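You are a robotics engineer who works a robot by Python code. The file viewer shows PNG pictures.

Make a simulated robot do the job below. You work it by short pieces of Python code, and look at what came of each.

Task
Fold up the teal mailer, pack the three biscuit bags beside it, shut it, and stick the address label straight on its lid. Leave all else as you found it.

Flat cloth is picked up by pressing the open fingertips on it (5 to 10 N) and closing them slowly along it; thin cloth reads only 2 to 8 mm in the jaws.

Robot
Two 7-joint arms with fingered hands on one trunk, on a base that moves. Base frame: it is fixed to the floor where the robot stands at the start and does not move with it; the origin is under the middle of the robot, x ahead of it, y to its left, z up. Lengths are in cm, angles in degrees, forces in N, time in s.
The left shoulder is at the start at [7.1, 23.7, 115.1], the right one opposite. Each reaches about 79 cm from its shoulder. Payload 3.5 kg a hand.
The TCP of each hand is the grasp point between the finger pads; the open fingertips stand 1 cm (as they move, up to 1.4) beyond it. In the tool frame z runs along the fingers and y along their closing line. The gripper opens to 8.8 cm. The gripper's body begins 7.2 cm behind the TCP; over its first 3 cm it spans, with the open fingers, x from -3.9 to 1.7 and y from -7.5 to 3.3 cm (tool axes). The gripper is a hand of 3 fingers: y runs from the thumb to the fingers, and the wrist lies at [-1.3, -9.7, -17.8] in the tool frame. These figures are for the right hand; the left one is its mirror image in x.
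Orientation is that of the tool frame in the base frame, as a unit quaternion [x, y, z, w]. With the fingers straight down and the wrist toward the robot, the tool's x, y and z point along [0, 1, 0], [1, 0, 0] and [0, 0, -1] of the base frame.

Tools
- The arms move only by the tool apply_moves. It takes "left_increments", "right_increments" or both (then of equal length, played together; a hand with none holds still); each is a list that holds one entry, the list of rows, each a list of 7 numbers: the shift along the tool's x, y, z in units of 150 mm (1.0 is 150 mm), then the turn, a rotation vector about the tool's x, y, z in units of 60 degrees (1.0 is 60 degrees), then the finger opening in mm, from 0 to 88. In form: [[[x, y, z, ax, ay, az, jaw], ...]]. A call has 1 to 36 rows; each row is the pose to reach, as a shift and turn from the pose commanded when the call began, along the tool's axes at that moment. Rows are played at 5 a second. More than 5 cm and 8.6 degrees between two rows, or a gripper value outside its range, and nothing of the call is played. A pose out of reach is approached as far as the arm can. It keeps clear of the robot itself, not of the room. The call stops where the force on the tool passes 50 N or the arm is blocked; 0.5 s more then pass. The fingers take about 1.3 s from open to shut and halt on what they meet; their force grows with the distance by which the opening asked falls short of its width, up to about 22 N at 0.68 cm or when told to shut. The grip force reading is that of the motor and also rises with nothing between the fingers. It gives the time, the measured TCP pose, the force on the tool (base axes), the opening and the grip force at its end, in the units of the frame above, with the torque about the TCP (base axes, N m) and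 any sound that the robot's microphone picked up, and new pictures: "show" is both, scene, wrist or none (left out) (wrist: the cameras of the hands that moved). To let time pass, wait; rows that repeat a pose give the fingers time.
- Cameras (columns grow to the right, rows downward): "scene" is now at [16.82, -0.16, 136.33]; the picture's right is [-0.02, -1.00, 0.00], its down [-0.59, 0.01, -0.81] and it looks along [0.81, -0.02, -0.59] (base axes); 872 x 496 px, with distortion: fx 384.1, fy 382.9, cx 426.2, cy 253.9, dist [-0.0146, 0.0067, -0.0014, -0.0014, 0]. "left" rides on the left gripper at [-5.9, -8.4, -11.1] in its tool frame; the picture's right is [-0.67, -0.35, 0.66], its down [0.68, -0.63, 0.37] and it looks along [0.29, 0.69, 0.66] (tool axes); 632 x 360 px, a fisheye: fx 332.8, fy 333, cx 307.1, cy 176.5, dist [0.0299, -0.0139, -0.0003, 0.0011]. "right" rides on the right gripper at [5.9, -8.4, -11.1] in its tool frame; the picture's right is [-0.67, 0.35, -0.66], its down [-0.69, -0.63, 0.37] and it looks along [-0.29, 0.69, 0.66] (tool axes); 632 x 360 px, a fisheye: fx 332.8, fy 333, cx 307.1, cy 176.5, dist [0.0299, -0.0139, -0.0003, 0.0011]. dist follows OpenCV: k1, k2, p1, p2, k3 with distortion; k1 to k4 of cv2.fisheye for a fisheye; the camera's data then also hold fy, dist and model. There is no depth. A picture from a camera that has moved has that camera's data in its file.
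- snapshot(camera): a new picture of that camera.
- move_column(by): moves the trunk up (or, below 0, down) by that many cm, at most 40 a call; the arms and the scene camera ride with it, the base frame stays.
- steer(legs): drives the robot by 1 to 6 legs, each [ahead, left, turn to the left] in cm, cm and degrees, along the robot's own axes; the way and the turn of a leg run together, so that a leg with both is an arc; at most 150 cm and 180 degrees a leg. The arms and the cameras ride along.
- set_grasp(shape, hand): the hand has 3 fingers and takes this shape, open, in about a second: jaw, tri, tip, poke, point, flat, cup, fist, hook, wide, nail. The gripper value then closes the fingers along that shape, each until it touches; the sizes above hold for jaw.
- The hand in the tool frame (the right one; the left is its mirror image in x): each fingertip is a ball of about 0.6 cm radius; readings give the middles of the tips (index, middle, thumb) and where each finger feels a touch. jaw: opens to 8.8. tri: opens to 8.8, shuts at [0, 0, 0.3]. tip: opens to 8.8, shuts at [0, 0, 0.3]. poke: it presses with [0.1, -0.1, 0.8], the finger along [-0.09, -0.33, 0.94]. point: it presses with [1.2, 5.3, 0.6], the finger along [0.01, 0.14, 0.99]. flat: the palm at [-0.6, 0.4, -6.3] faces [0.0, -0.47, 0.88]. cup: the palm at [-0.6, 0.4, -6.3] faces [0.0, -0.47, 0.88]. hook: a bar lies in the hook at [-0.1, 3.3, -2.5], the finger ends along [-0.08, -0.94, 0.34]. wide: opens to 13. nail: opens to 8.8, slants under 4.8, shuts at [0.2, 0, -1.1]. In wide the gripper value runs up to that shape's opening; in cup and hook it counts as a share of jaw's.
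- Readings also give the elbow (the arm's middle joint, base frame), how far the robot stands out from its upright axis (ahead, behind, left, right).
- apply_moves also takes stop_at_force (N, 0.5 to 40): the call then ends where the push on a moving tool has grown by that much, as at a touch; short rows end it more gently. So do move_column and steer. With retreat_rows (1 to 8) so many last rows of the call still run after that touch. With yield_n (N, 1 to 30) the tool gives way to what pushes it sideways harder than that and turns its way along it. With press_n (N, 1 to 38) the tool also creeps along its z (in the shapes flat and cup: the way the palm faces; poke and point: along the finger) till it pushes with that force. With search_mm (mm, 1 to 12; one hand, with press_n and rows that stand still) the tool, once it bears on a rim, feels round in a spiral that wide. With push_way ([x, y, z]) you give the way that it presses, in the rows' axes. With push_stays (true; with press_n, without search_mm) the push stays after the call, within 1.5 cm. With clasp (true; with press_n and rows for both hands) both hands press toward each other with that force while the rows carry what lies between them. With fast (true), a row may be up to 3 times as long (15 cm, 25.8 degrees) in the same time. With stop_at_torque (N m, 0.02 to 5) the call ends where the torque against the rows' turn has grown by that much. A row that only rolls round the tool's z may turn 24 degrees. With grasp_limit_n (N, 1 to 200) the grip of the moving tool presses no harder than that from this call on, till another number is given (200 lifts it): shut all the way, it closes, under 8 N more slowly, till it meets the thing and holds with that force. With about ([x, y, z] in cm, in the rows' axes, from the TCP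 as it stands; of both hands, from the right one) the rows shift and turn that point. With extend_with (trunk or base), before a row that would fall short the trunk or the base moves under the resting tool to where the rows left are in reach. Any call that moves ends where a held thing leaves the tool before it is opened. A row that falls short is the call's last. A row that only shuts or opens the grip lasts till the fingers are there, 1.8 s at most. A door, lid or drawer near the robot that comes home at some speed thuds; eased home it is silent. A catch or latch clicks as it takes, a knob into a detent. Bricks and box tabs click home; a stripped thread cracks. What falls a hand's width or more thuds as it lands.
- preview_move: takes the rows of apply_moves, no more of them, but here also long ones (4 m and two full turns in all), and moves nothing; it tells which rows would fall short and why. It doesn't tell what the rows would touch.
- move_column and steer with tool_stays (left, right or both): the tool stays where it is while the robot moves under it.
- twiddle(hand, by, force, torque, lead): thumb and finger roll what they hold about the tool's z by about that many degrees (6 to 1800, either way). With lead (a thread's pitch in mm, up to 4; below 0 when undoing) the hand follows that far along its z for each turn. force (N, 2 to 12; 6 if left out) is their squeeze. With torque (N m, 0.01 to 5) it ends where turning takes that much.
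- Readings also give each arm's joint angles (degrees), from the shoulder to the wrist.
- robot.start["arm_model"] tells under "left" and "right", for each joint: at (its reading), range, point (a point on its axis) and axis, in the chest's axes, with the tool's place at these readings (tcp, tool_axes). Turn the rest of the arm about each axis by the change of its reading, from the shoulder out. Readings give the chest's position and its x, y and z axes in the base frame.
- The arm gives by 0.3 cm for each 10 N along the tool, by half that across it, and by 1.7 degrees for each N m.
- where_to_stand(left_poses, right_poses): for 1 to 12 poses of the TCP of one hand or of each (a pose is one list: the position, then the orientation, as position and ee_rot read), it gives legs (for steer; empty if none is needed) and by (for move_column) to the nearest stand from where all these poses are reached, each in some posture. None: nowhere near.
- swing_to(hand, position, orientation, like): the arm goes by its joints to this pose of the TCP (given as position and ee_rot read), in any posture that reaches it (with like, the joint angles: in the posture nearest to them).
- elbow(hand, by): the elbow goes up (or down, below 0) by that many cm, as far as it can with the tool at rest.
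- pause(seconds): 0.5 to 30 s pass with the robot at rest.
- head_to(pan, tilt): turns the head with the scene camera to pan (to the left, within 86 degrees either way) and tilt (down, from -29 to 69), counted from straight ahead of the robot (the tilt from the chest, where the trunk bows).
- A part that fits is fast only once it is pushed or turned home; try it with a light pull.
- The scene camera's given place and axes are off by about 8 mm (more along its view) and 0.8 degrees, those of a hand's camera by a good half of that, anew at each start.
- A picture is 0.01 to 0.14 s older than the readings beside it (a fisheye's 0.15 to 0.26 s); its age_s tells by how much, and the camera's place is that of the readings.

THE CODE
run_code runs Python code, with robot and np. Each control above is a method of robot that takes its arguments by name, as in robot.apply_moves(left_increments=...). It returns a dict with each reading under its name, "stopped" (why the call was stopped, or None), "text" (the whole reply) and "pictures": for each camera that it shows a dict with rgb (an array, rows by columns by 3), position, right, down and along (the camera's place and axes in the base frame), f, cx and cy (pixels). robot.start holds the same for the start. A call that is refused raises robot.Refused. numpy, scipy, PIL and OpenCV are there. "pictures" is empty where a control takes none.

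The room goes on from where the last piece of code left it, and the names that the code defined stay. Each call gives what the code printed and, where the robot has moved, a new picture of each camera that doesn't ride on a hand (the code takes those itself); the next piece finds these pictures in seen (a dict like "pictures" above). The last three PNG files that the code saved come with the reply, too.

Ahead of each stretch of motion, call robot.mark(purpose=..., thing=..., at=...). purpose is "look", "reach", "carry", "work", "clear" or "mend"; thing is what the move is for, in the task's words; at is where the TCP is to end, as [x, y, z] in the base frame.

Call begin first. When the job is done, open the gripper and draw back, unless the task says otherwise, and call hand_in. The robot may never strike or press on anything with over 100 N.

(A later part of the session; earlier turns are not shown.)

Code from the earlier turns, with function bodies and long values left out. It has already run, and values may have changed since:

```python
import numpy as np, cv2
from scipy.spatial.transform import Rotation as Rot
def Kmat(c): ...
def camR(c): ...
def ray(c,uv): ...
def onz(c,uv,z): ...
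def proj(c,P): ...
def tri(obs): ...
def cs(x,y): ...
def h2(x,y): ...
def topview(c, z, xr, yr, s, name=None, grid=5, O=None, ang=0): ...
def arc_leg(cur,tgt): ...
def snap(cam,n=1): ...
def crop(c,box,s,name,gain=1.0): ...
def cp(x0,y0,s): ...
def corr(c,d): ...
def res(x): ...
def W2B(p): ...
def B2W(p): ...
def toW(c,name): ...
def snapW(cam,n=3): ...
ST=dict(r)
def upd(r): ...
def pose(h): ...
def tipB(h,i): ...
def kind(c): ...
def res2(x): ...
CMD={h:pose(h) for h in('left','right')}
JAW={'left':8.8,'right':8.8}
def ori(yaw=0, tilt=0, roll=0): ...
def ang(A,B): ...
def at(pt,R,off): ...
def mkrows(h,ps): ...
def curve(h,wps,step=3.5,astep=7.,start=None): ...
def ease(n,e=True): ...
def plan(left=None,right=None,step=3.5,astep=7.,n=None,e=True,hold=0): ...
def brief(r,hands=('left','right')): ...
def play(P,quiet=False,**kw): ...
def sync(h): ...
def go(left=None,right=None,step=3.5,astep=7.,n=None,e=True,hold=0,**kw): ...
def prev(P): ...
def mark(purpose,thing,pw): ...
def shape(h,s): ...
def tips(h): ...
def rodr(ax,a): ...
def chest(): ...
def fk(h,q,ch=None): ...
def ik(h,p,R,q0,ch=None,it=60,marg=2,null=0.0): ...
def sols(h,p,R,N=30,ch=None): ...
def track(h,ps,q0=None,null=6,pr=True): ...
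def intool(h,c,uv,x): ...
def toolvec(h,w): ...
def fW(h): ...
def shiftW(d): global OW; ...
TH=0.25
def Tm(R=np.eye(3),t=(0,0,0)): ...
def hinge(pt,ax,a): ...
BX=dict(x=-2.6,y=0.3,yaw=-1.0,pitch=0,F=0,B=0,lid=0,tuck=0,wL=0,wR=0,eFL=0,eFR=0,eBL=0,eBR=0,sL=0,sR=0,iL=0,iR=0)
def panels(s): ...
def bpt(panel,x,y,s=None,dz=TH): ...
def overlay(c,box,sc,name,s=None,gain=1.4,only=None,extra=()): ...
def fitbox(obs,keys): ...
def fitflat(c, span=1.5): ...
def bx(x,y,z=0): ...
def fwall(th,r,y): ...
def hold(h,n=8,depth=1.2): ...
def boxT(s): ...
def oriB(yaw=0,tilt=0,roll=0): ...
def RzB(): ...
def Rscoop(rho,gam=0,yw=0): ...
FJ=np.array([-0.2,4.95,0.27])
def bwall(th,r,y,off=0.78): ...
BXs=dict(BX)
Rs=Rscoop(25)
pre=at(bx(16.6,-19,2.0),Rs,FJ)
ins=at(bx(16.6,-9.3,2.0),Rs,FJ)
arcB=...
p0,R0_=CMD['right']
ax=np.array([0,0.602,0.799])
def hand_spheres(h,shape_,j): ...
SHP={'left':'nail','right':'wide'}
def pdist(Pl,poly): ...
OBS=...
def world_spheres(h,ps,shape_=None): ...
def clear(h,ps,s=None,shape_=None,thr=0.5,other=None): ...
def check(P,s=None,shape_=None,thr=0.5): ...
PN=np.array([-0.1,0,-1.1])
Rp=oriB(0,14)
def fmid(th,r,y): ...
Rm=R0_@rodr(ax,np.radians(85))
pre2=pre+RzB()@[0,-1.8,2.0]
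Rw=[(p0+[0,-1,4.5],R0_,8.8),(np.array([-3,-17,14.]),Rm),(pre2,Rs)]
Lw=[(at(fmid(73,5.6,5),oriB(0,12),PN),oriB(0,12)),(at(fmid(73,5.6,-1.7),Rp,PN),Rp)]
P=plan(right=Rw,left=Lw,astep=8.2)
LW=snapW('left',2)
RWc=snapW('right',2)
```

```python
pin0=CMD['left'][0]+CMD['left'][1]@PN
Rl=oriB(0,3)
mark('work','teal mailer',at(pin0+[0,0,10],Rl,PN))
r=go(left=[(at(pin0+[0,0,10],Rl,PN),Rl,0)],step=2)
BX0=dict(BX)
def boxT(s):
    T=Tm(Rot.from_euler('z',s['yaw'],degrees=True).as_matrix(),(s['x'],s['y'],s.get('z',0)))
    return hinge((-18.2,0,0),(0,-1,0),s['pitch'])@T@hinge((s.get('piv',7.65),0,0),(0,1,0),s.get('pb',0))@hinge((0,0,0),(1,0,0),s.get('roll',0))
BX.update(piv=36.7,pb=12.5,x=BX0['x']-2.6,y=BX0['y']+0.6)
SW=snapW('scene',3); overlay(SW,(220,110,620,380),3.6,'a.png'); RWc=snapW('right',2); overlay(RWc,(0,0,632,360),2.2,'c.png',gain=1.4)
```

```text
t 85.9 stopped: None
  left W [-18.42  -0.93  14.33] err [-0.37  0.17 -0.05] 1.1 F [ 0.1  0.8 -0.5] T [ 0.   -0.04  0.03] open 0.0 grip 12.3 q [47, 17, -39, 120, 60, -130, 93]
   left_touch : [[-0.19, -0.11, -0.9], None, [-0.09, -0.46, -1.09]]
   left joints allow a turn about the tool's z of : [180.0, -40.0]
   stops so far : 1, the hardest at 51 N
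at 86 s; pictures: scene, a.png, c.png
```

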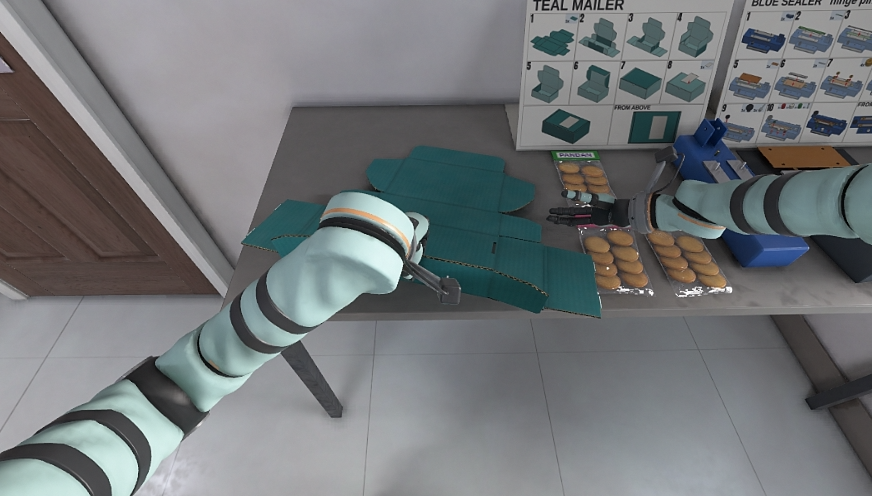

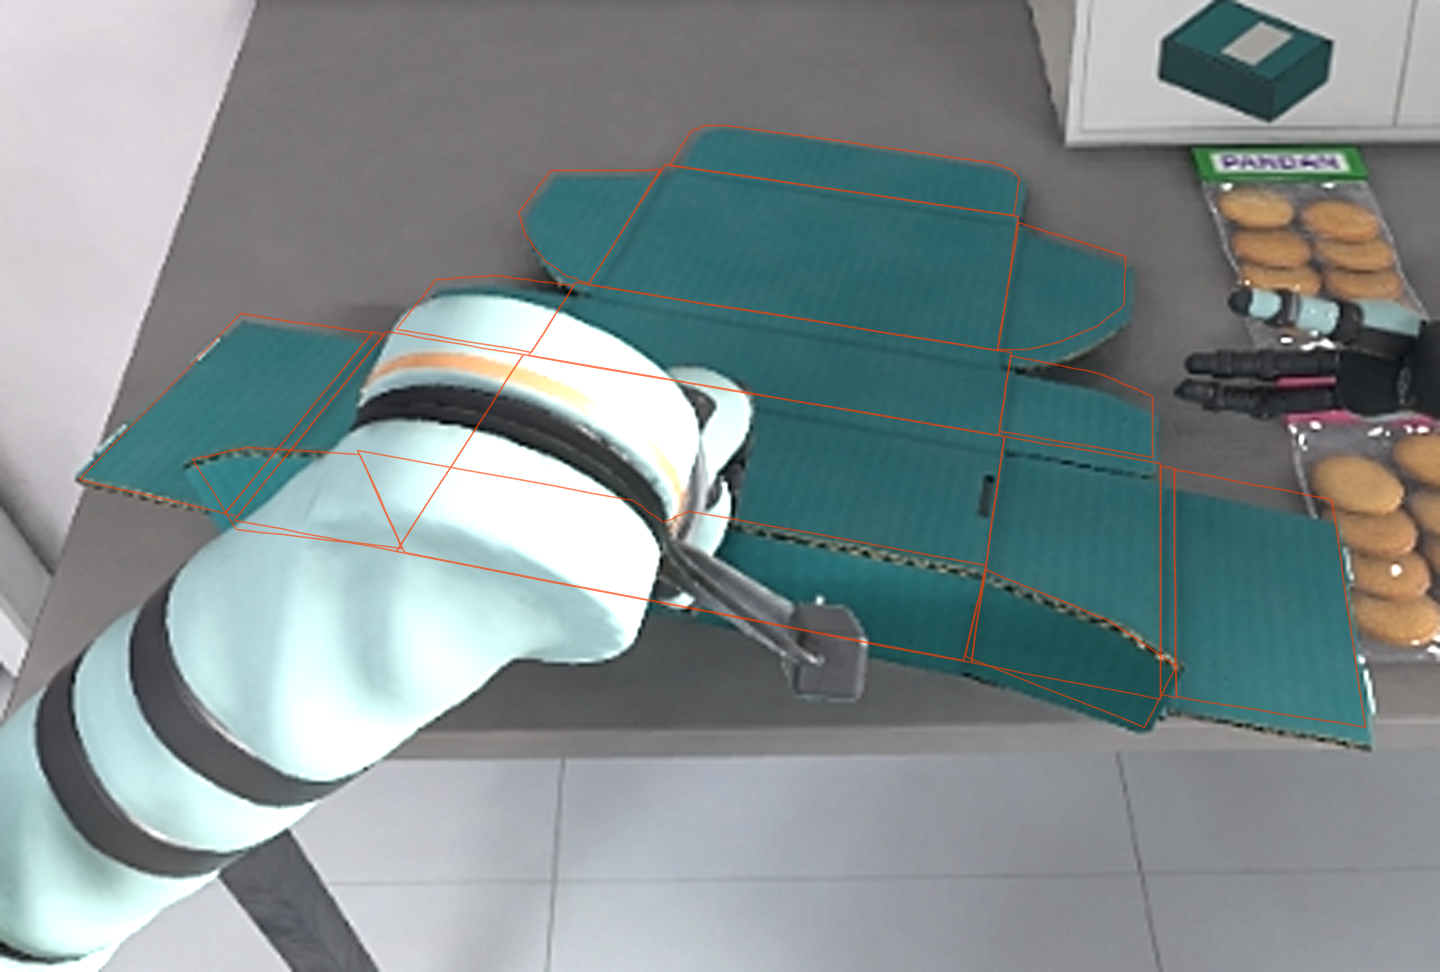

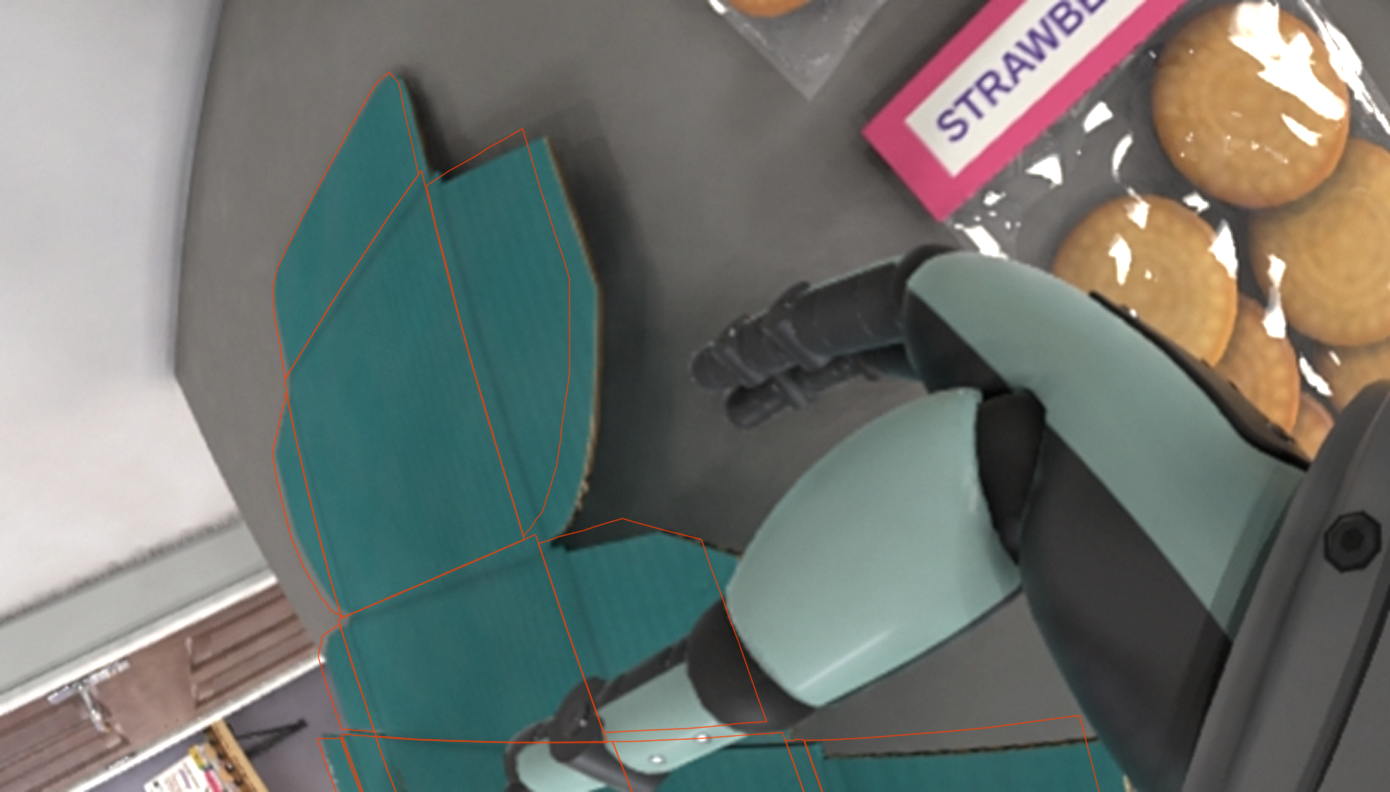

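```python
a=cp(220,110,3.6); c_=cp(0,0,2.2)
ob=[(SW,a(78,481),'iL',-7.05,27),(SW,a(243,322),'iL',7.05,27),(SW,a(1372,748),'iR',-7.05,-27),(SW,a(1340,520),'iR',7.05,-27),(SW,a(552,177),'wL',27.1,17.3),(SW,a(1017,222),'lid',30,-10.9),(SW,a(1006,367),'lid',15,-11),(SW,a(989,477),'base',5.6,-11.4),(SW,a(1132,266),'wR',27.1,-17.3),
(RWc,c_(548,138),'wR',27.1,-17.3),(RWc,c_(556,547),'lid',15,-11),(RWc,c_(432,175),'lid',30,-10.9),(RWc,c_(343,622),'lid',15,11),(RWc,c_(738,555),'eBR',13.1,-18.9)]
fitbox(ob,['x','y','yaw','pb','roll','z','B','lid'])
for q in [(15,-11),(17,-11),(18,-15.3),(14.4,-16.2),(36.7,0)]: print(q,bpt('lid',*q,dz=0).round(2))
overlay(RWc,(0,0,632,360),2.2,'c.png',gain=1.4)
tg=bpt('lid',16.7,-9.0,dz=0); tg[2]=1.95
Rs=Rscoop(22,-3)
Rw=[(at(tg+RzB()@[0,-9.5,0.2],Rs,FJ),Rs),(at(tg,Rs,FJ),Rs)]
P=plan(right=Rw,step=2); check(P); prev(P)
```

```text
{'x': np.float64(-12.14), 'y': np.float64(-1.26), 'yaw': np.float64(-14.23), 'pb': np.float64(13.83), 'roll': np.float64(0.46), 'z': np.float64(-0.9), 'B': np.float64(-0.41), 'lid': np.float64(3.72)} res [ 0.1  0.1  0.1 -0.6 -0.  -0.1 -0.9  0.3  1.1 -0.7  2.3  0.8 -1.2  0.7
  0.9 -0.2  0.2  0.6 -1.9 -0.3 -1.4  1.1  0.9  0.4  4.5  0.3  0.2 -0.7]
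(15, -11) [  0.28 -15.76   4.15]
(17, -11) [  2.18 -16.24   3.78]
(18, -15.3) [  2.07 -20.65   3.57]
(14.4, -16.2) [ -1.58 -20.65   4.22]
(36.7, 0) [ 23.68 -10.36   0.27]
right 8 rows; near: {'index-wR': [-1.0, 5, 7], 'middle-eBR': [-0.8, 5, 7], 'palm-eBR': [-0.6, 5, 7], 'index-lid': [0.2, 7, 7]}
every row is in reach
right fingertips at the last pose, as now bent (base frame): [[90.1, 29.3, 80.1], [89.1, 30.2, 79.5], [86.9, 32.0, 89.1]]
at 86 s; pictures: scene, c.png
```

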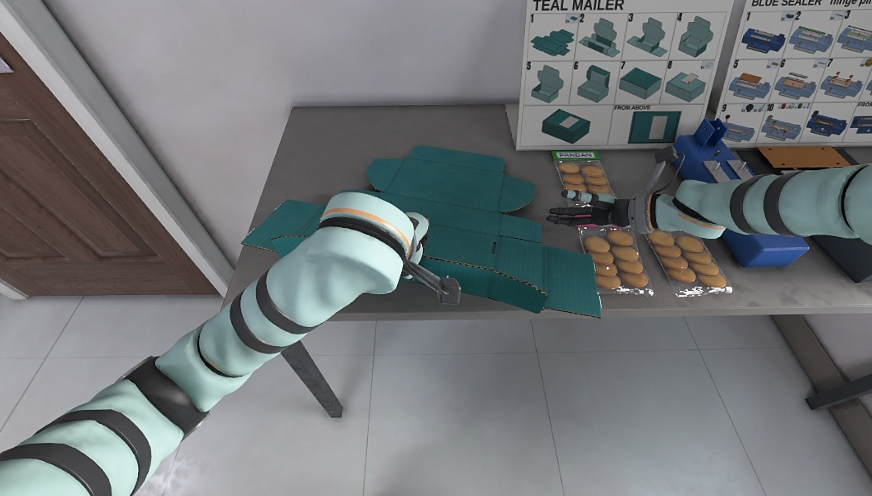

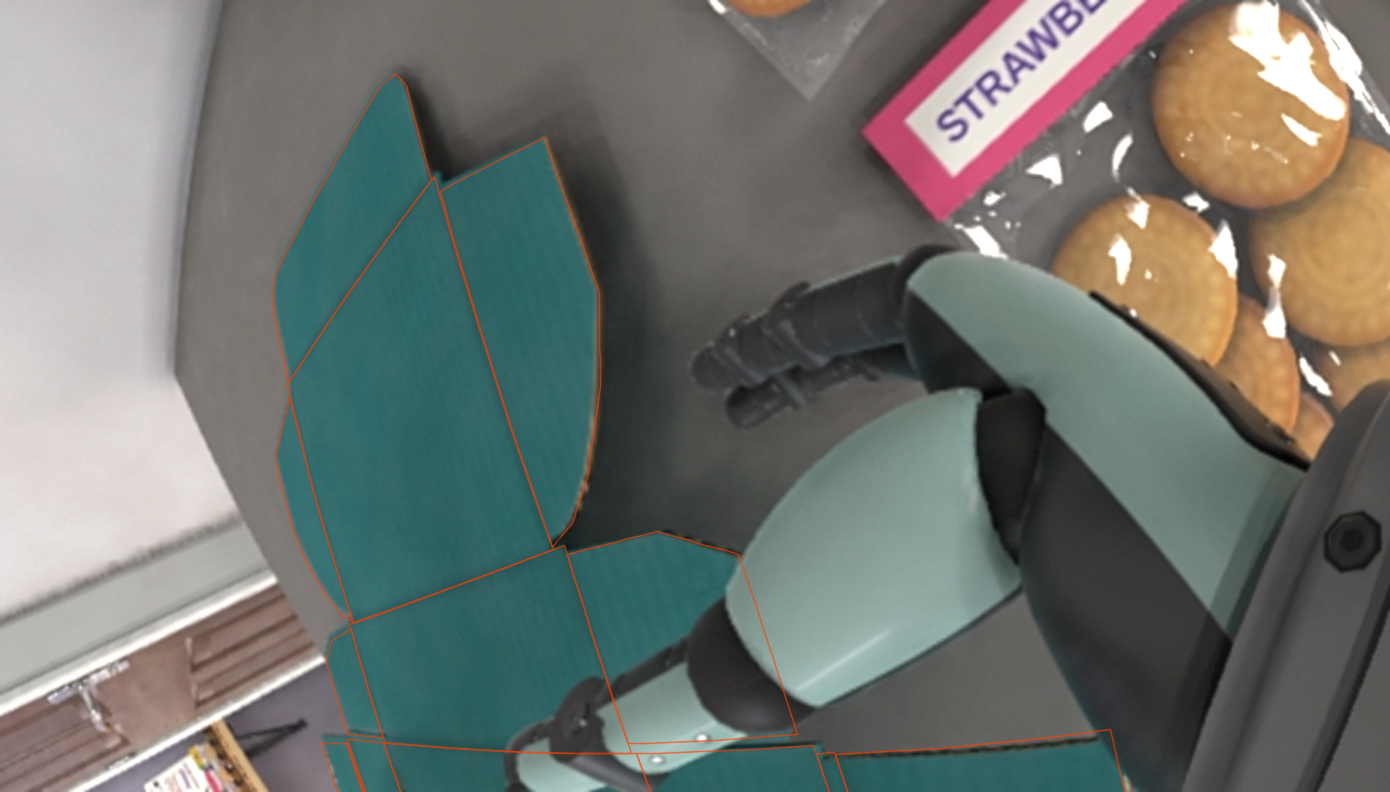

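```python
best=[]
for rho in (0,10,20):
  for gam in (5,10,15,20):
    for xx in (16,16.7,17.4):
      for zz in (1.2,1.5,1.8,2.1,2.4):
        tg=bpt('lid',xx,-9.3,dz=0); tg[2]=zz; Rs_=Rscoop(rho,gam); m=9
        for d in (0,2,4,6):
            c=clear('right',(at(tg+RzB()@[0,-d,0],Rs_,FJ),Rs_,8.8),thr=2); m=min([m]+list(c.values()))
        best.append((m,rho,gam,xx,zz))
best.sort(reverse=True); print(best[:14])
```

```text
[(0.2, 0, 15, 16, 2.4), (0.1, 0, 15, 17.4, 2.1), (0.1, 0, 15, 16.7, 2.4), (0.1, 0, 15, 16.7, 2.1), (0.1, 0, 15, 16, 2.1), (0.1, 0, 10, 16.7, 1.8), (0.0, 10, 15, 17.4, 2.1), (0.0, 10, 15, 16.7, 2.4), (-0.0, 10, 15, 16.7, 2.1), (-0.0, 10, 15, 16, 2.4), (-0.0, 10, 15, 16, 2.1), (-0.0, 10, 10, 16.7, 1.8), (-0.0, 0, 10, 16.7, 2.1), (-0.0, 0, 10, 16, 2.1)]
at 86 s; pictures: none, as the robot has not moved
```

```python
BX['pb']+=3.9
tg=bpt('lid',16.6,-9.0,dz=0); tg[2]=2.2
Rs=Rscoop(14,10)
pinL=CMD['left'][0]+CMD['left'][1]@PN+RzB()@[1.2,0,3]
Rl=oriB(0,0)
P1=plan(left=[(at(pinL,Rl,PN),Rl,0)],right=[(at(tg+RzB()@[0,-9.5,0.9],Rs,FJ),Rs)],step=2,astep=5)
mark('reach','teal mailer',at(tg,Rs,FJ))
sv=dict(CMD); CMD['right']=P1['right'][-1][:2]; CMD['left']=P1['left'][-1][:2]
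P2=plan(right=[(at(tg+RzB()@[0,-6,0.1],Rs,FJ),Rs),(at(tg,Rs,FJ),Rs)],step=2); CMD.update(sv)
P={'left':P1['left']+[P1['left'][-1]]*len(P2['right']),'right':P1['right']+P2['right']}
check({'right':P['right']}); rr=prev(P)
if 'every row' in rr['text']:
    r=play(P)
    print(tips('right').round(2))
    SW=snapW('scene',3); overlay(SW,(220,110,620,380),3.6,'a.png'); RWc=snapW('right',2); overlay(RWc,(0,0,632,360),2.2,'c.png',gain=1.4)
```

```text
right 10 rows; near: {'middle-straw': [0.4, 3, 3], 'middle-table': [0.3, 5, 9], 'palm-eBR': [0.1, 8, 9]}
every row is in reach
left fingertips at the last pose, as now bent (base frame): [[75.2, 47.8, 96.3], [75.3, 49.1, 100.1], [74.4, 48.6, 96.3]]
right fingertips at the last pose, as now bent (base frame): [[90.3, 29.2, 80.2], [89.3, 30.1, 79.8], [87.0, 29.3, 89.6]]
t 89.0 stopped: None
  left W [-17.31  -1.35  17.16] err [-0.36  0.02 -0.22] 0.7 F [ 0.   0.  -0.4] T [-0.    0.03  0.06] open 0.0 grip 11.4 q [52, 13, -34, 116, 70, -140, 96]
  right W [  1.56 -15.     6.75] err [ 0.13  0.15 -0.18] 0.6 F [-0.1 -0.3  0.3] T [ 0.01 -0.04  0.02] open 8.38 grip 0.1 q [82, 35, -124, 41, -125, -60, 57]
   left_touch : [[-0.25, -0.19, -0.88], None, [-0.07, -0.48, -0.88]]
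   left joints allow a turn about the tool's z of : [150.0, -20.0]
   right joints allow a turn about the tool's z of : [10.0, -80.0]
   stops so far : 1, the hardest at 51 N
[[  3.37 -14.35   2.15]
 [  2.07 -13.95   1.84]
 [  0.17 -15.42  11.56]]
at 89 s; pictures: scene, a.png, c.png
```

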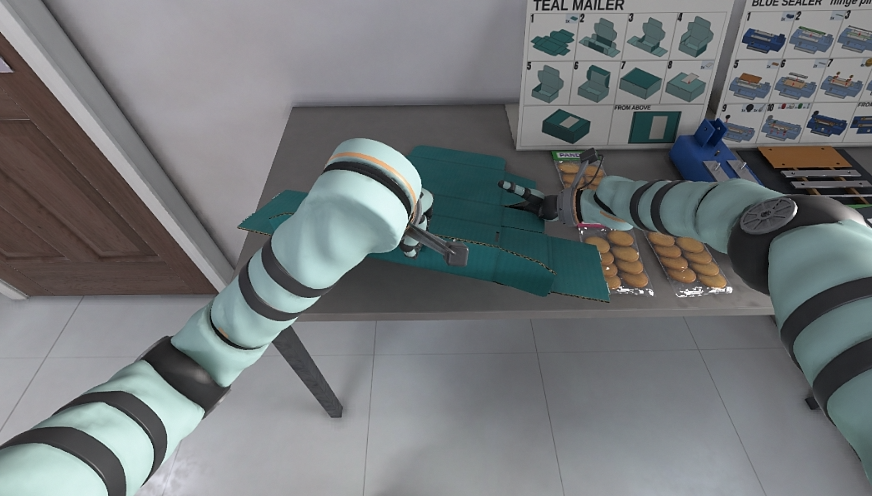

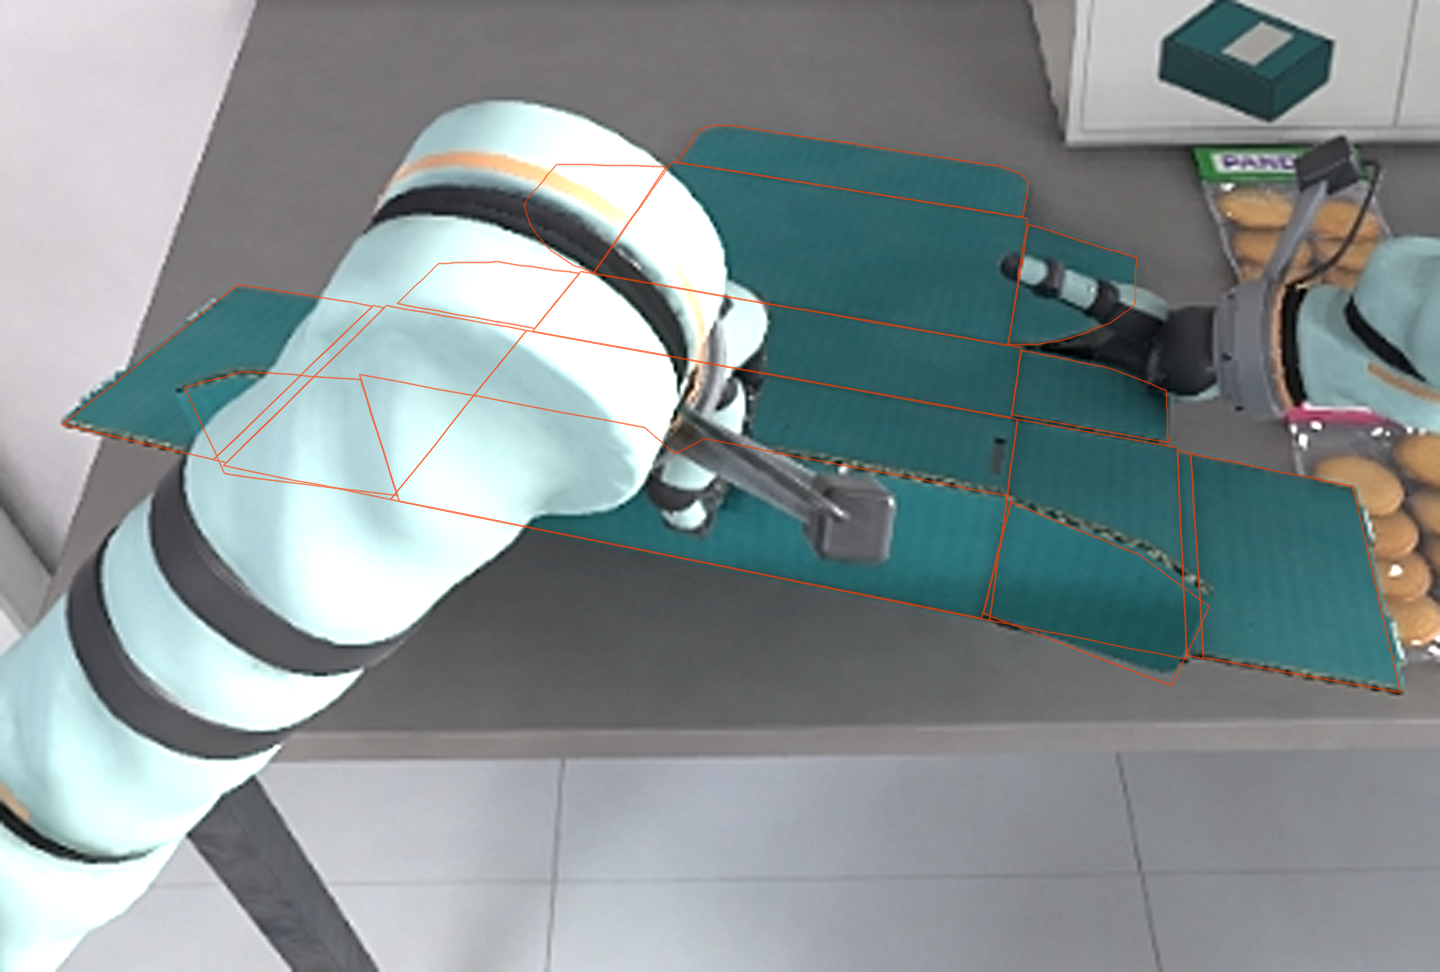

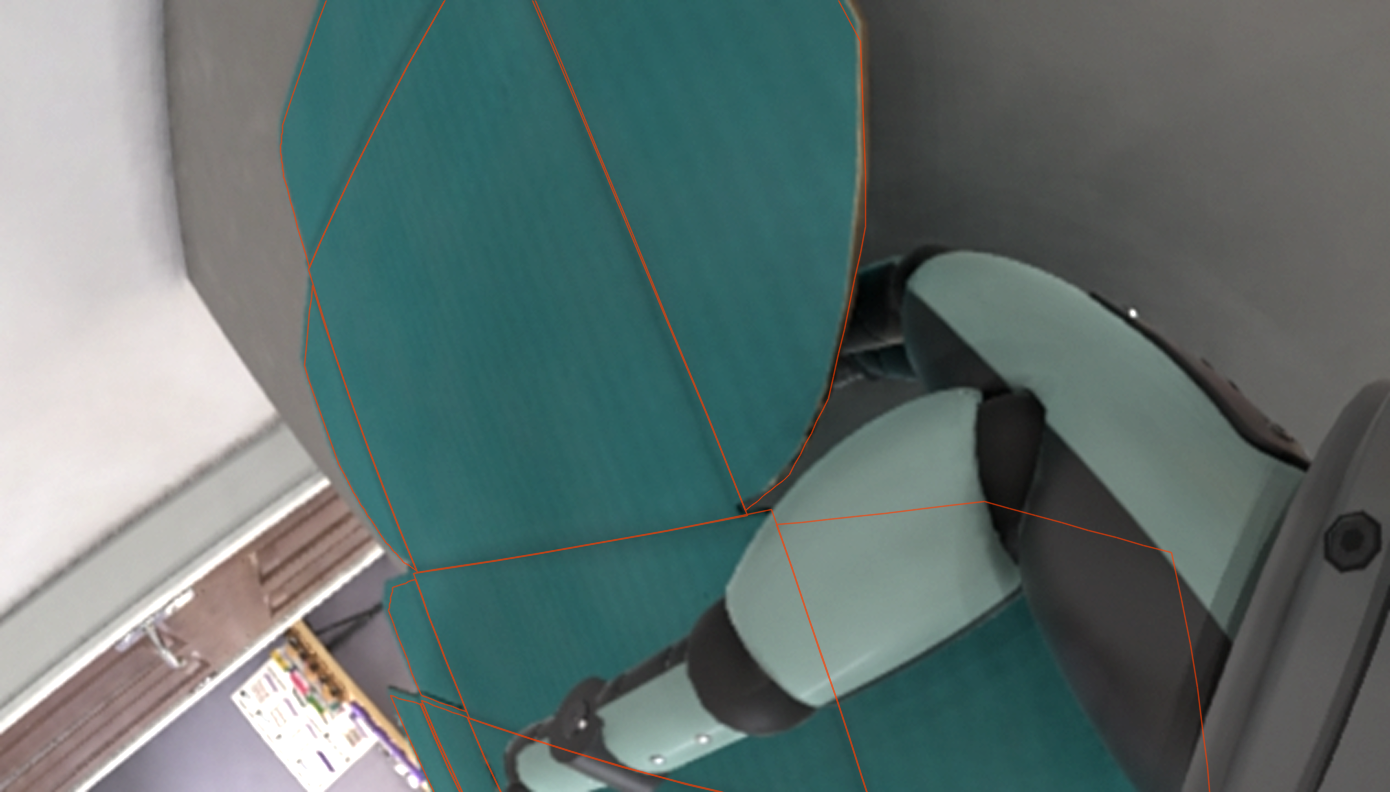

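```python
Rl=oriB(0,17)
pe=np.array([-21.0,-0.7,5.35])
mark('work','teal mailer',at(pe,Rl,PN))
r=go(left=[(at(pinL+RzB()@[-2.6,0,-6.5],oriB(0,7),PN),oriB(0,7),0),(at(pe,Rl,PN),Rl,0)],step=2.2)
BX.update(x=-11.0,y=-1.5,z=0,roll=0,piv=-7.65,pb=-7,B=0,lid=0,eFR=-8)
SW=snapW('scene',3); overlay(SW,(220,110,620,380),3.6,'a.png'); RWc=snapW('right',2); overlay(RWc,(0,0,632,360),2.2,'c.png',gain=1.4)
s=dict(BX); s.update(pb=0)
out=[]
for j in (8.8,11,13):
  for yw in (-45,-60,-75,-88):
    for ro in (5,12,20):
      for X_ in (-1.5,-2.5,-3.5):
        for Y_ in (2,4):
          Rh=oriB(yw,0,ro); zt={8.8:0.2,11:-0.53,13:-1.2}[j]
          ps=(at(bx(X_,Y_,0.87),Rh,[0,0,zt]),Rh,j)
          c=clear('left',ps,s,'wide',thr=0.3); 
          if any(k[1] in('F','eFL','eFR') and d<-0.2 for k,d in c.items()): continue
          if abs((RzB().T@(ps[0]+Rh@[0,-j/2-.6,zt]-bx(0,0)))[1])>10.5: continue
          Bm=0
          for B_ in range(116,146,3):
              s2=dict(s,B=B_,lid=4); c=clear('left',ps,s2,'wide',thr=0.0)
              if any(k[1] in('B','lid','tuck','wL','wR','eBL') for k in c): break
              Bm=B_
          out.append((Bm,j,yw,ro,X_,Y_))
out.sort(reverse=True); print(out[:25])
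```

```text
t 91.1 stopped: None
  left W [-21.01  -0.74   4.17] err [-0.34 -0.06 -0.13] 0.8 F [-0.2  0.2  1.7] T [-0.   -0.05 -0.02] open 0.0 grip 12.6 q [36, 27, -59, 121, 18, -96, 91]
   left_touch : [[-0.19, -0.25, -0.74], None, [-0.22, -0.52, -1.19]]
   right_touch : [[0.97, 2.35, -5.42], None, None]
   left joints allow a turn about the tool's z of : [90.0, -50.0]
   stops so far : 1, the hardest at 51 N
[(125, 13, -60, 20, -3.5, 4), (125, 13, -60, 20, -3.5, 2), (125, 11, -45, 20, -2.5, 4), (125, 11, -45, 20, -2.5, 2), (125, 11, -60, 20, -3.5, 4), (125, 11, -60, 20, -3.5, 2), (125, 8.8, -45, 20, -2.5, 4), (125, 8.8, -45, 20, -2.5, 2), (125, 8.8, -45, 20, -3.5, 4), (125, 8.8, -45, 20, -3.5, 2), (125, 8.8, -60, 20, -3.5, 4), (125, 8.8, -60, 20, -3.5, 2), (122, 13, -45, 20, -1.5, 4), (122, 13, -45, 20, -1.5, 2), (122, 13, -60, 20, -1.5, 4), (122, 13, -60, 20, -1.5, 2), (122, 13, -60, 20, -2.5, 4), (122, 13, -60, 20, -2.5, 2), (122, 13, -60, 12, -3.5, 4), (122, 13, -60, 12, -3.5, 2), (122, 13, -75, 20, -3.5, 2), (122, 11, -45, 20, -1.5, 4), (122, 11, -45, 20, -1.5, 2), (122, 11, -45, 12, -2.5, 4), (122, 11, -45, 12, -2.5, 2)]
at 92 s; pictures: scene, a.png, c.png
```

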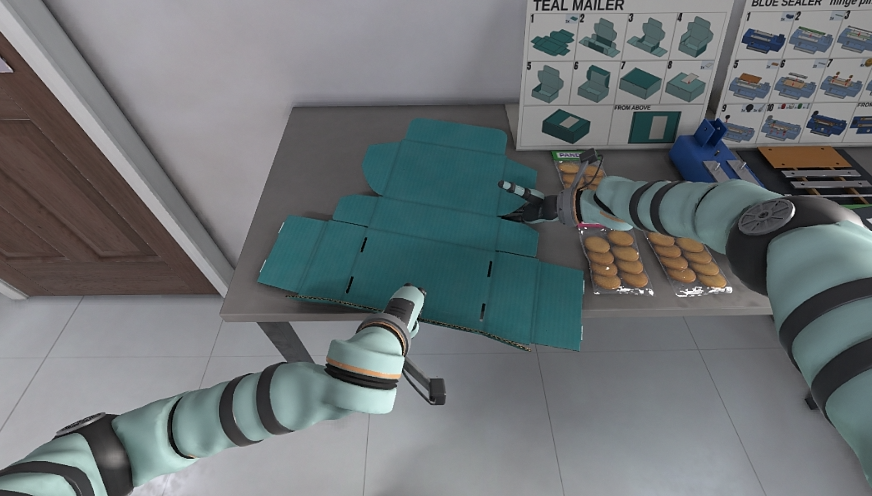

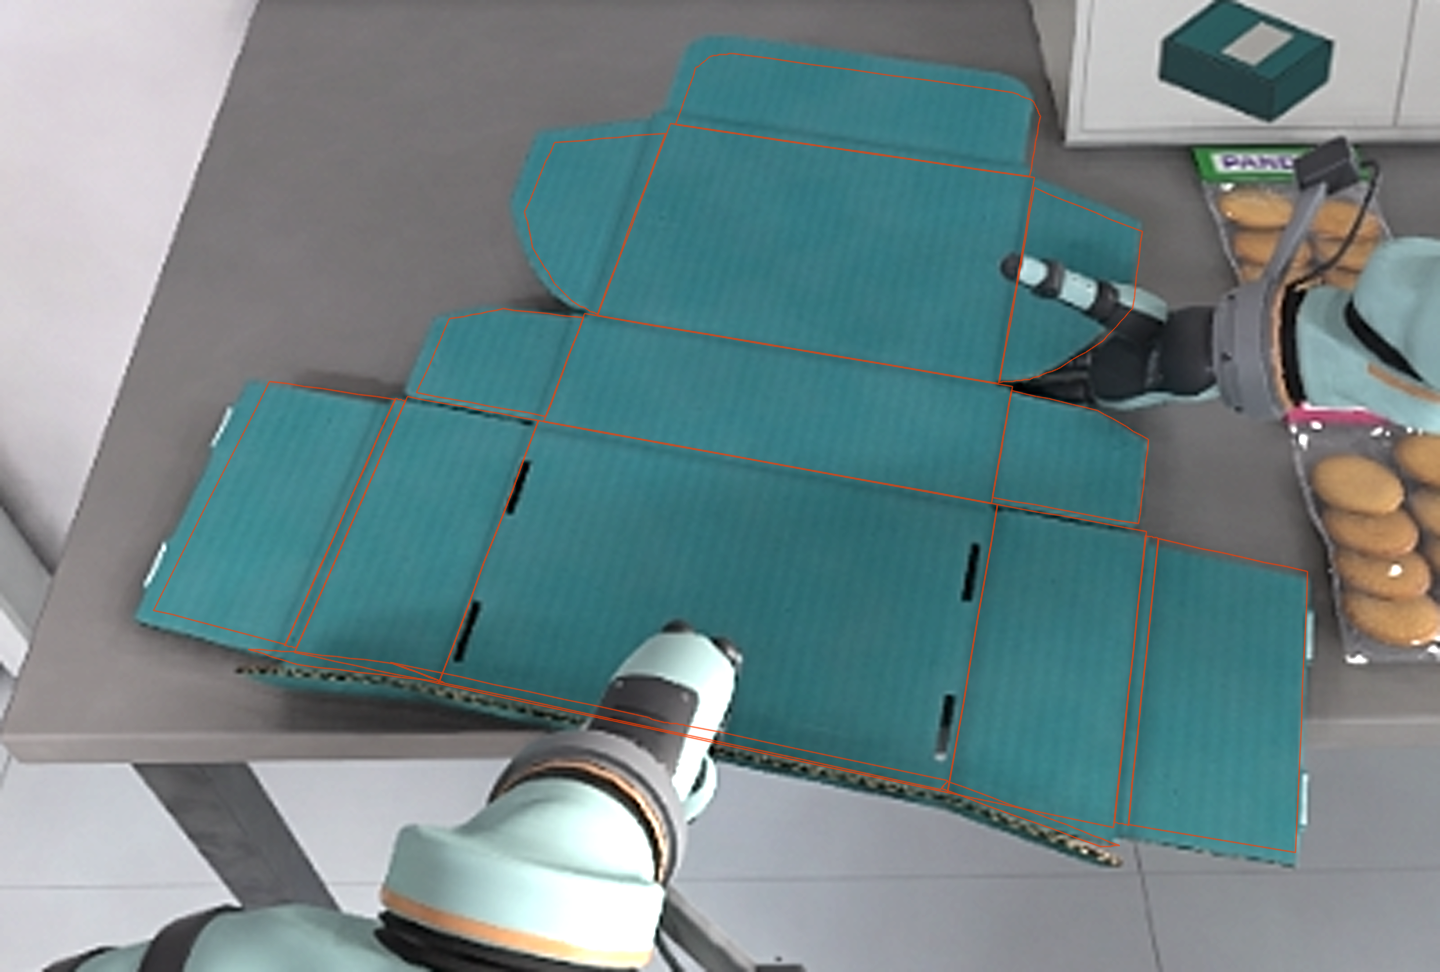

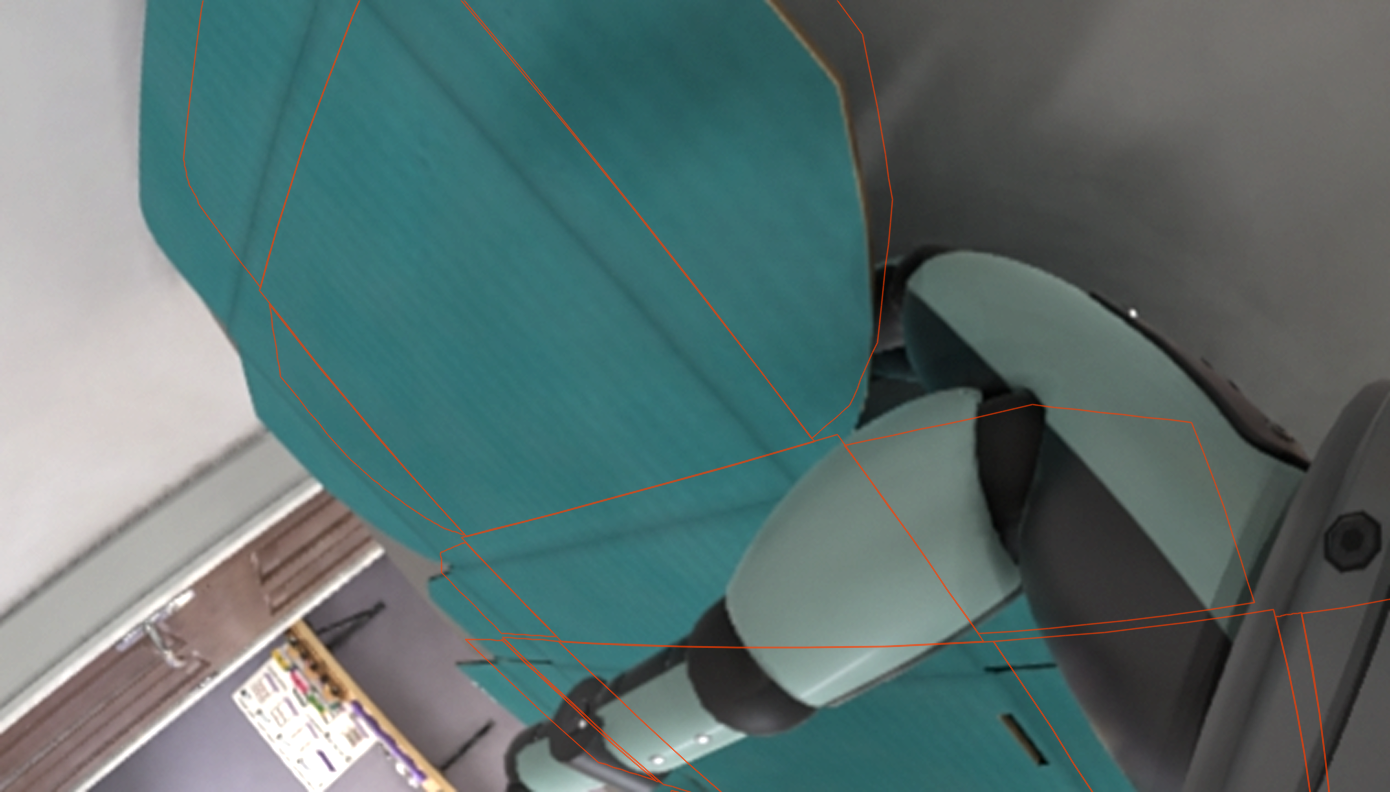

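```python
def shape(h,s):
    r=robot.set_grasp(shape=s,hand=h); upd(r); SHP[h]=s; JAW[h]=13.0 if s=='wide' else 8.8
    print(h,s,ST[h+'_opening'],ST[h+'_fingertips'],r['stopped']); return r
BX.update(x=-11.7,y=-1.0,pb=-10)
pL,RL_=CMD['left']
Rh=oriB(-60,0,16); HT=np.array([0,0,-0.53])
sflat=dict(BX,pb=0)
hp=(boxT(sflat)@[-2.8,3,0.87,1])[:3]
mark('reach','teal mailer',at(hp,Rh,HT))
P=plan(left=[(pL+[0,0,0.1],RL_,2.5),(pL+[-0.8,0,3.5],oriB(-8,12),4.4),(at(hp+[-0.5,0,8.5],Rh,HT),Rh,6.0)])
check(P); rr=prev(P)
if 'every row' in rr['text']:
    r=play(P,grasp_limit_n=200)
    shape('left','wide')
    SW=snapW('scene',3); overlay(SW,(220,110,620,380),3.6,'a.png'); LW=snapW('left',2); overlay(LW,(0,0,632,360),2.2,'c.png',gain=1.2)
```

```text
left 12 rows; near: {'thumb-F': [-0.6, 0, 2]}
every row is in reach
left fingertips at the last pose, as now bent (base frame): [[78.7, 50.9, 87.7], [78.7, 51.4, 91.6], [78.8, 52.0, 87.7]]
t 96.6 stopped: None
  left W [-14.43   2.76   8.84] err [-0.39  0.13 -0.02] 1.0 F [-1.2  0.1  0.7] T [ 0.02 -0.02  0.  ] open 5.93 grip 0.0 q [63, 48, -63, 109, 71, -61, 13]
   right_touch : [[0.49, 3.5, 0.64], None, None]
   left joints allow a turn about the tool's z of : [240.0, -130.0]
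   stops so far : 1, the hardest at 51 N
left wide 12.82 [[-0.52, 7.1, -1.2], [0.92, 6.56, -0.81], [0.04, -7.15, -1.26]] None
at 98 s; pictures: scene, a.png, c.png
```

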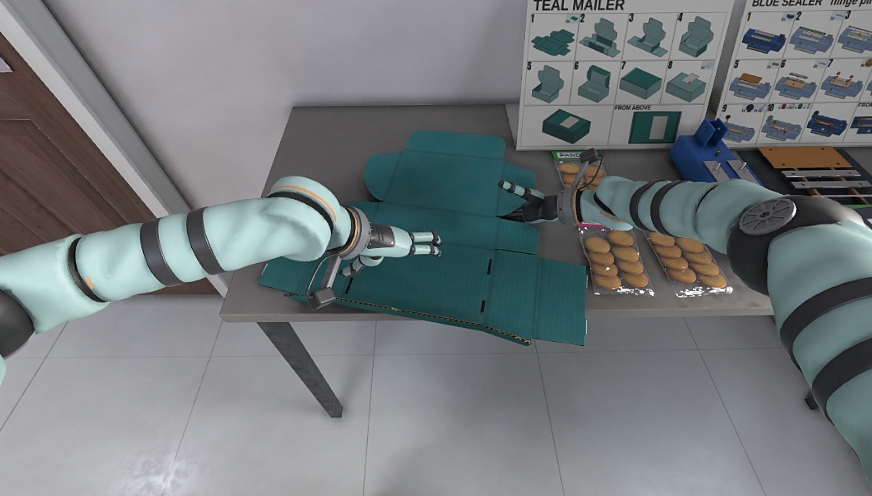

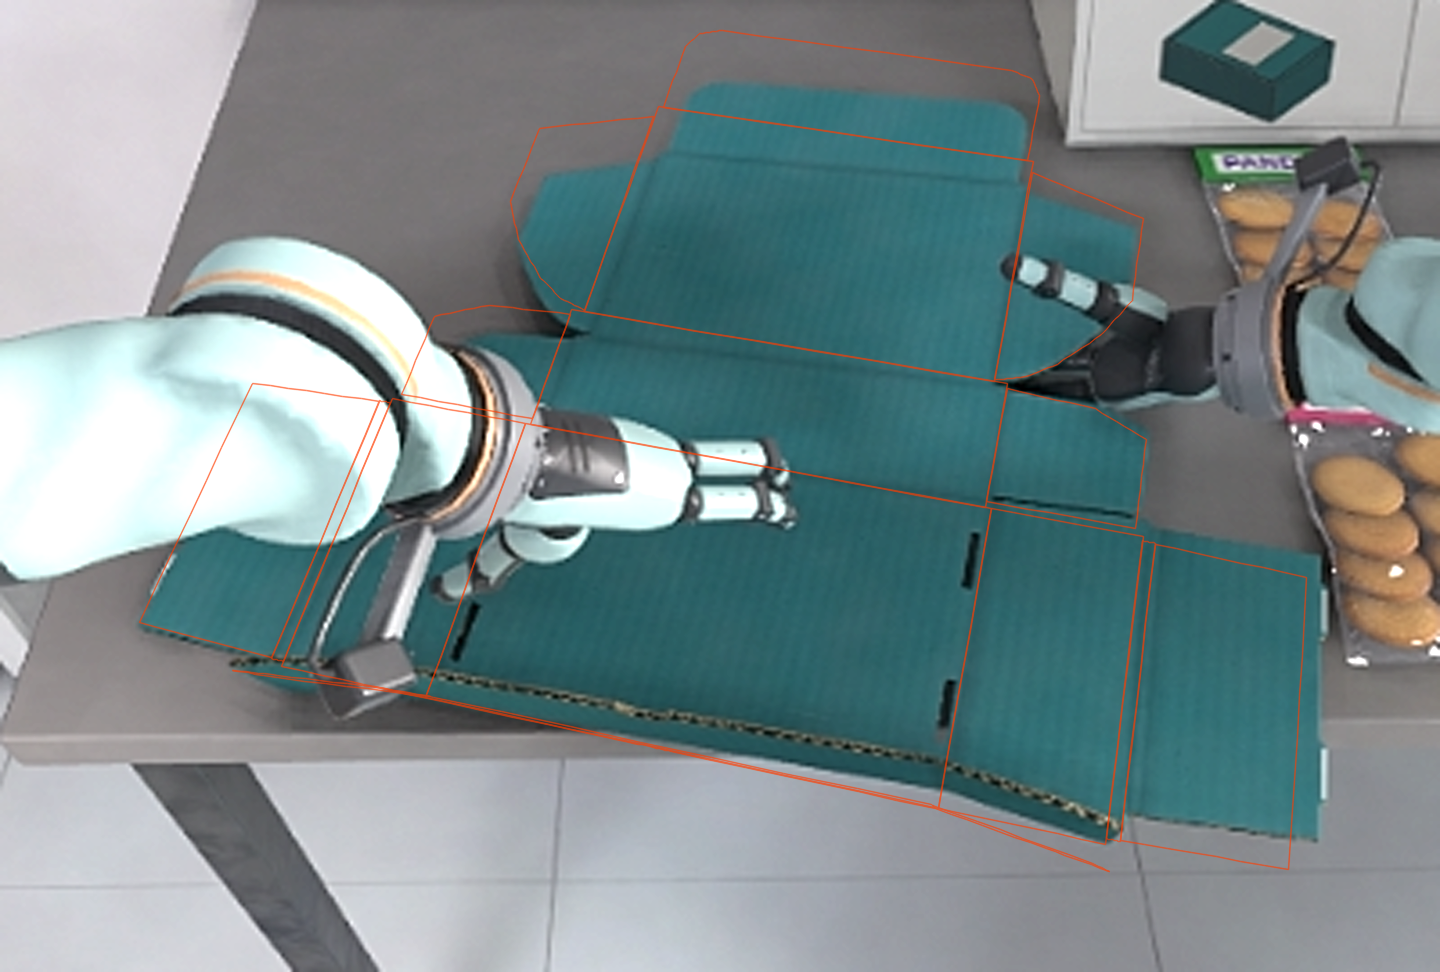

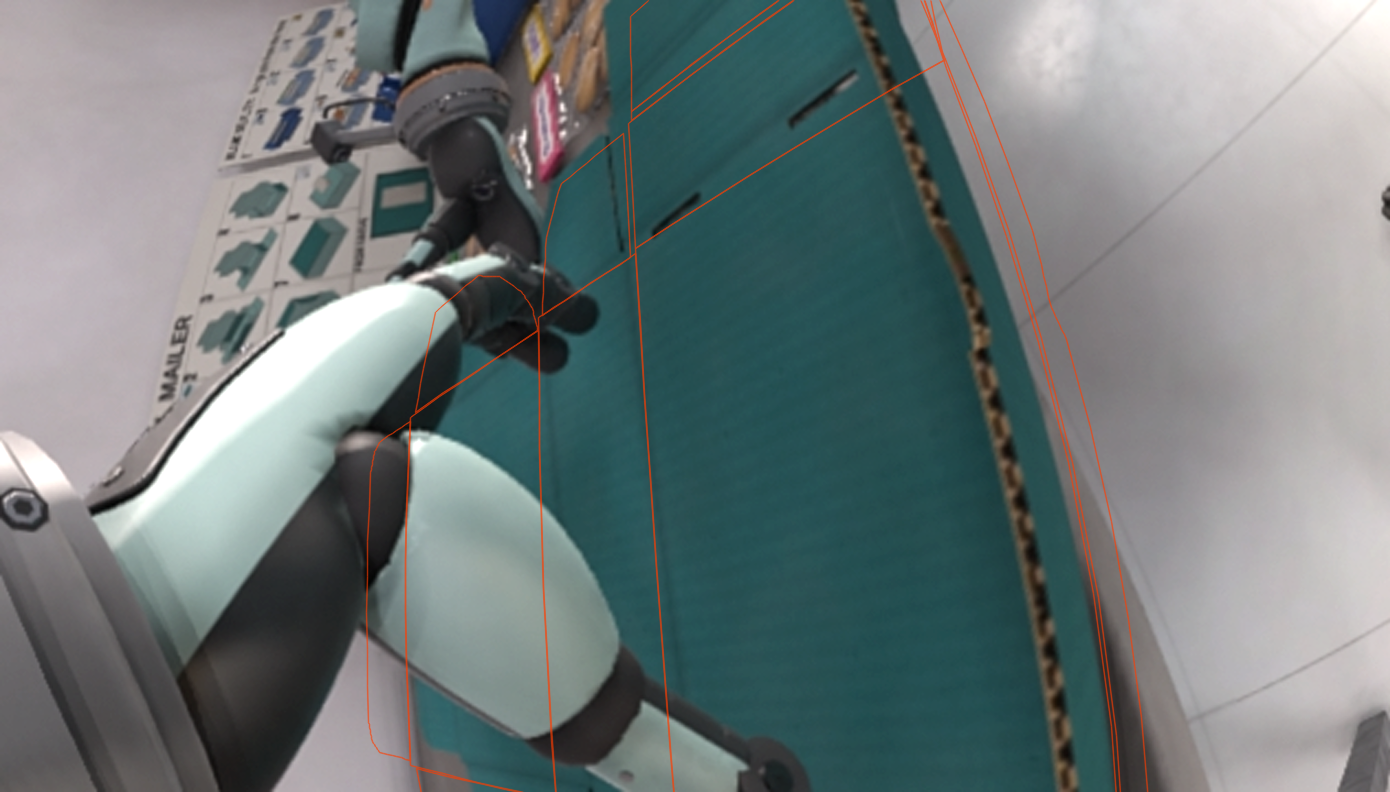

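```python
sync('left')
mark('work','teal mailer',at(hp,Rh,HT))
r=go(left=[(at(hp+[0,0,1.4],Rh,HT),Rh,11.0)],step=2.2,quiet=True)
r=go(left=[(at(hp+[0,0,-0.5],Rh,HT),Rh,11.0)],step=0.45,e=False,stop_at_force=14)
r=play({'left':[(*CMD['left'],11.0)]*4},press_n=22,push_stays=True,push_way=toolvec('left',(0,0,-1)))
print(tips('left').round(2),tips('right').round(2))
BX.update(pb=0,B=20)
SW=snapW('scene',3); overlay(SW,(220,110,620,380),3.6,'a.png'); RWc=snapW('right',2); overlay(RWc,(0,0,632,360),2.2,'c.png',gain=1.4)
```

```text
t 101.4 stopped: None
  left W [-13.5    2.6    0.31] err [ 0.03 -0.04  0.45] 0.7 F [-0.8  1.6 14.4] T [-0.3  -0.09  0.05] open 11.27 grip 7.4 q [56, 41, -65, 97, 64, -50, 4]
   left_touch : [[-0.7, 6.59, -0.21], [0.73, 6.46, 0.19], [-0.02, -6.16, -0.01]]
   right_touch : [[0.34, 3.82, 0.51], None, None]
   left joints allow a turn about the tool's z of : [240.0, -110.0]
   stops so far : 1, the hardest at 51 N
t 102.7 stopped: None
  left W [-13.53   2.54   0.26] err [ 0.01 -0.1   0.4 ] 0.6 F [-2.9  2.  23. ] T [-0.16 -0.    0.06] open 11.27 grip 9.2 q [57, 41, -65, 97, 64, -51, 4]
   left_mean force : [-1.98, 2.86, 20.98]
   left_still pressing with : 22
   left_touch : [[-0.71, 6.66, -0.19], [0.76, 6.4, 0.21], [0.06, -6.12, -0.09]]
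   right_mean force : [0.03, -0.22, -3.62]
   right_touch : [[0.81, 2.32, -5.31], None, None]
   left joints allow a turn about the tool's z of : [240.0, -110.0]
   stops so far : 1, the hardest at 51 N
[[-12.36  -3.58   0.78]
 [-10.89  -3.06   0.99]
 [-15.14   8.33   0.72]] [[ 3.080e+00 -1.440e+01  3.140e+00]
 [ 1.910e+00 -1.399e+01  1.930e+00]
 [ 1.000e-02 -1.548e+01  1.164e+01]]
at 103 s; pictures: scene, a.png, c.png
```

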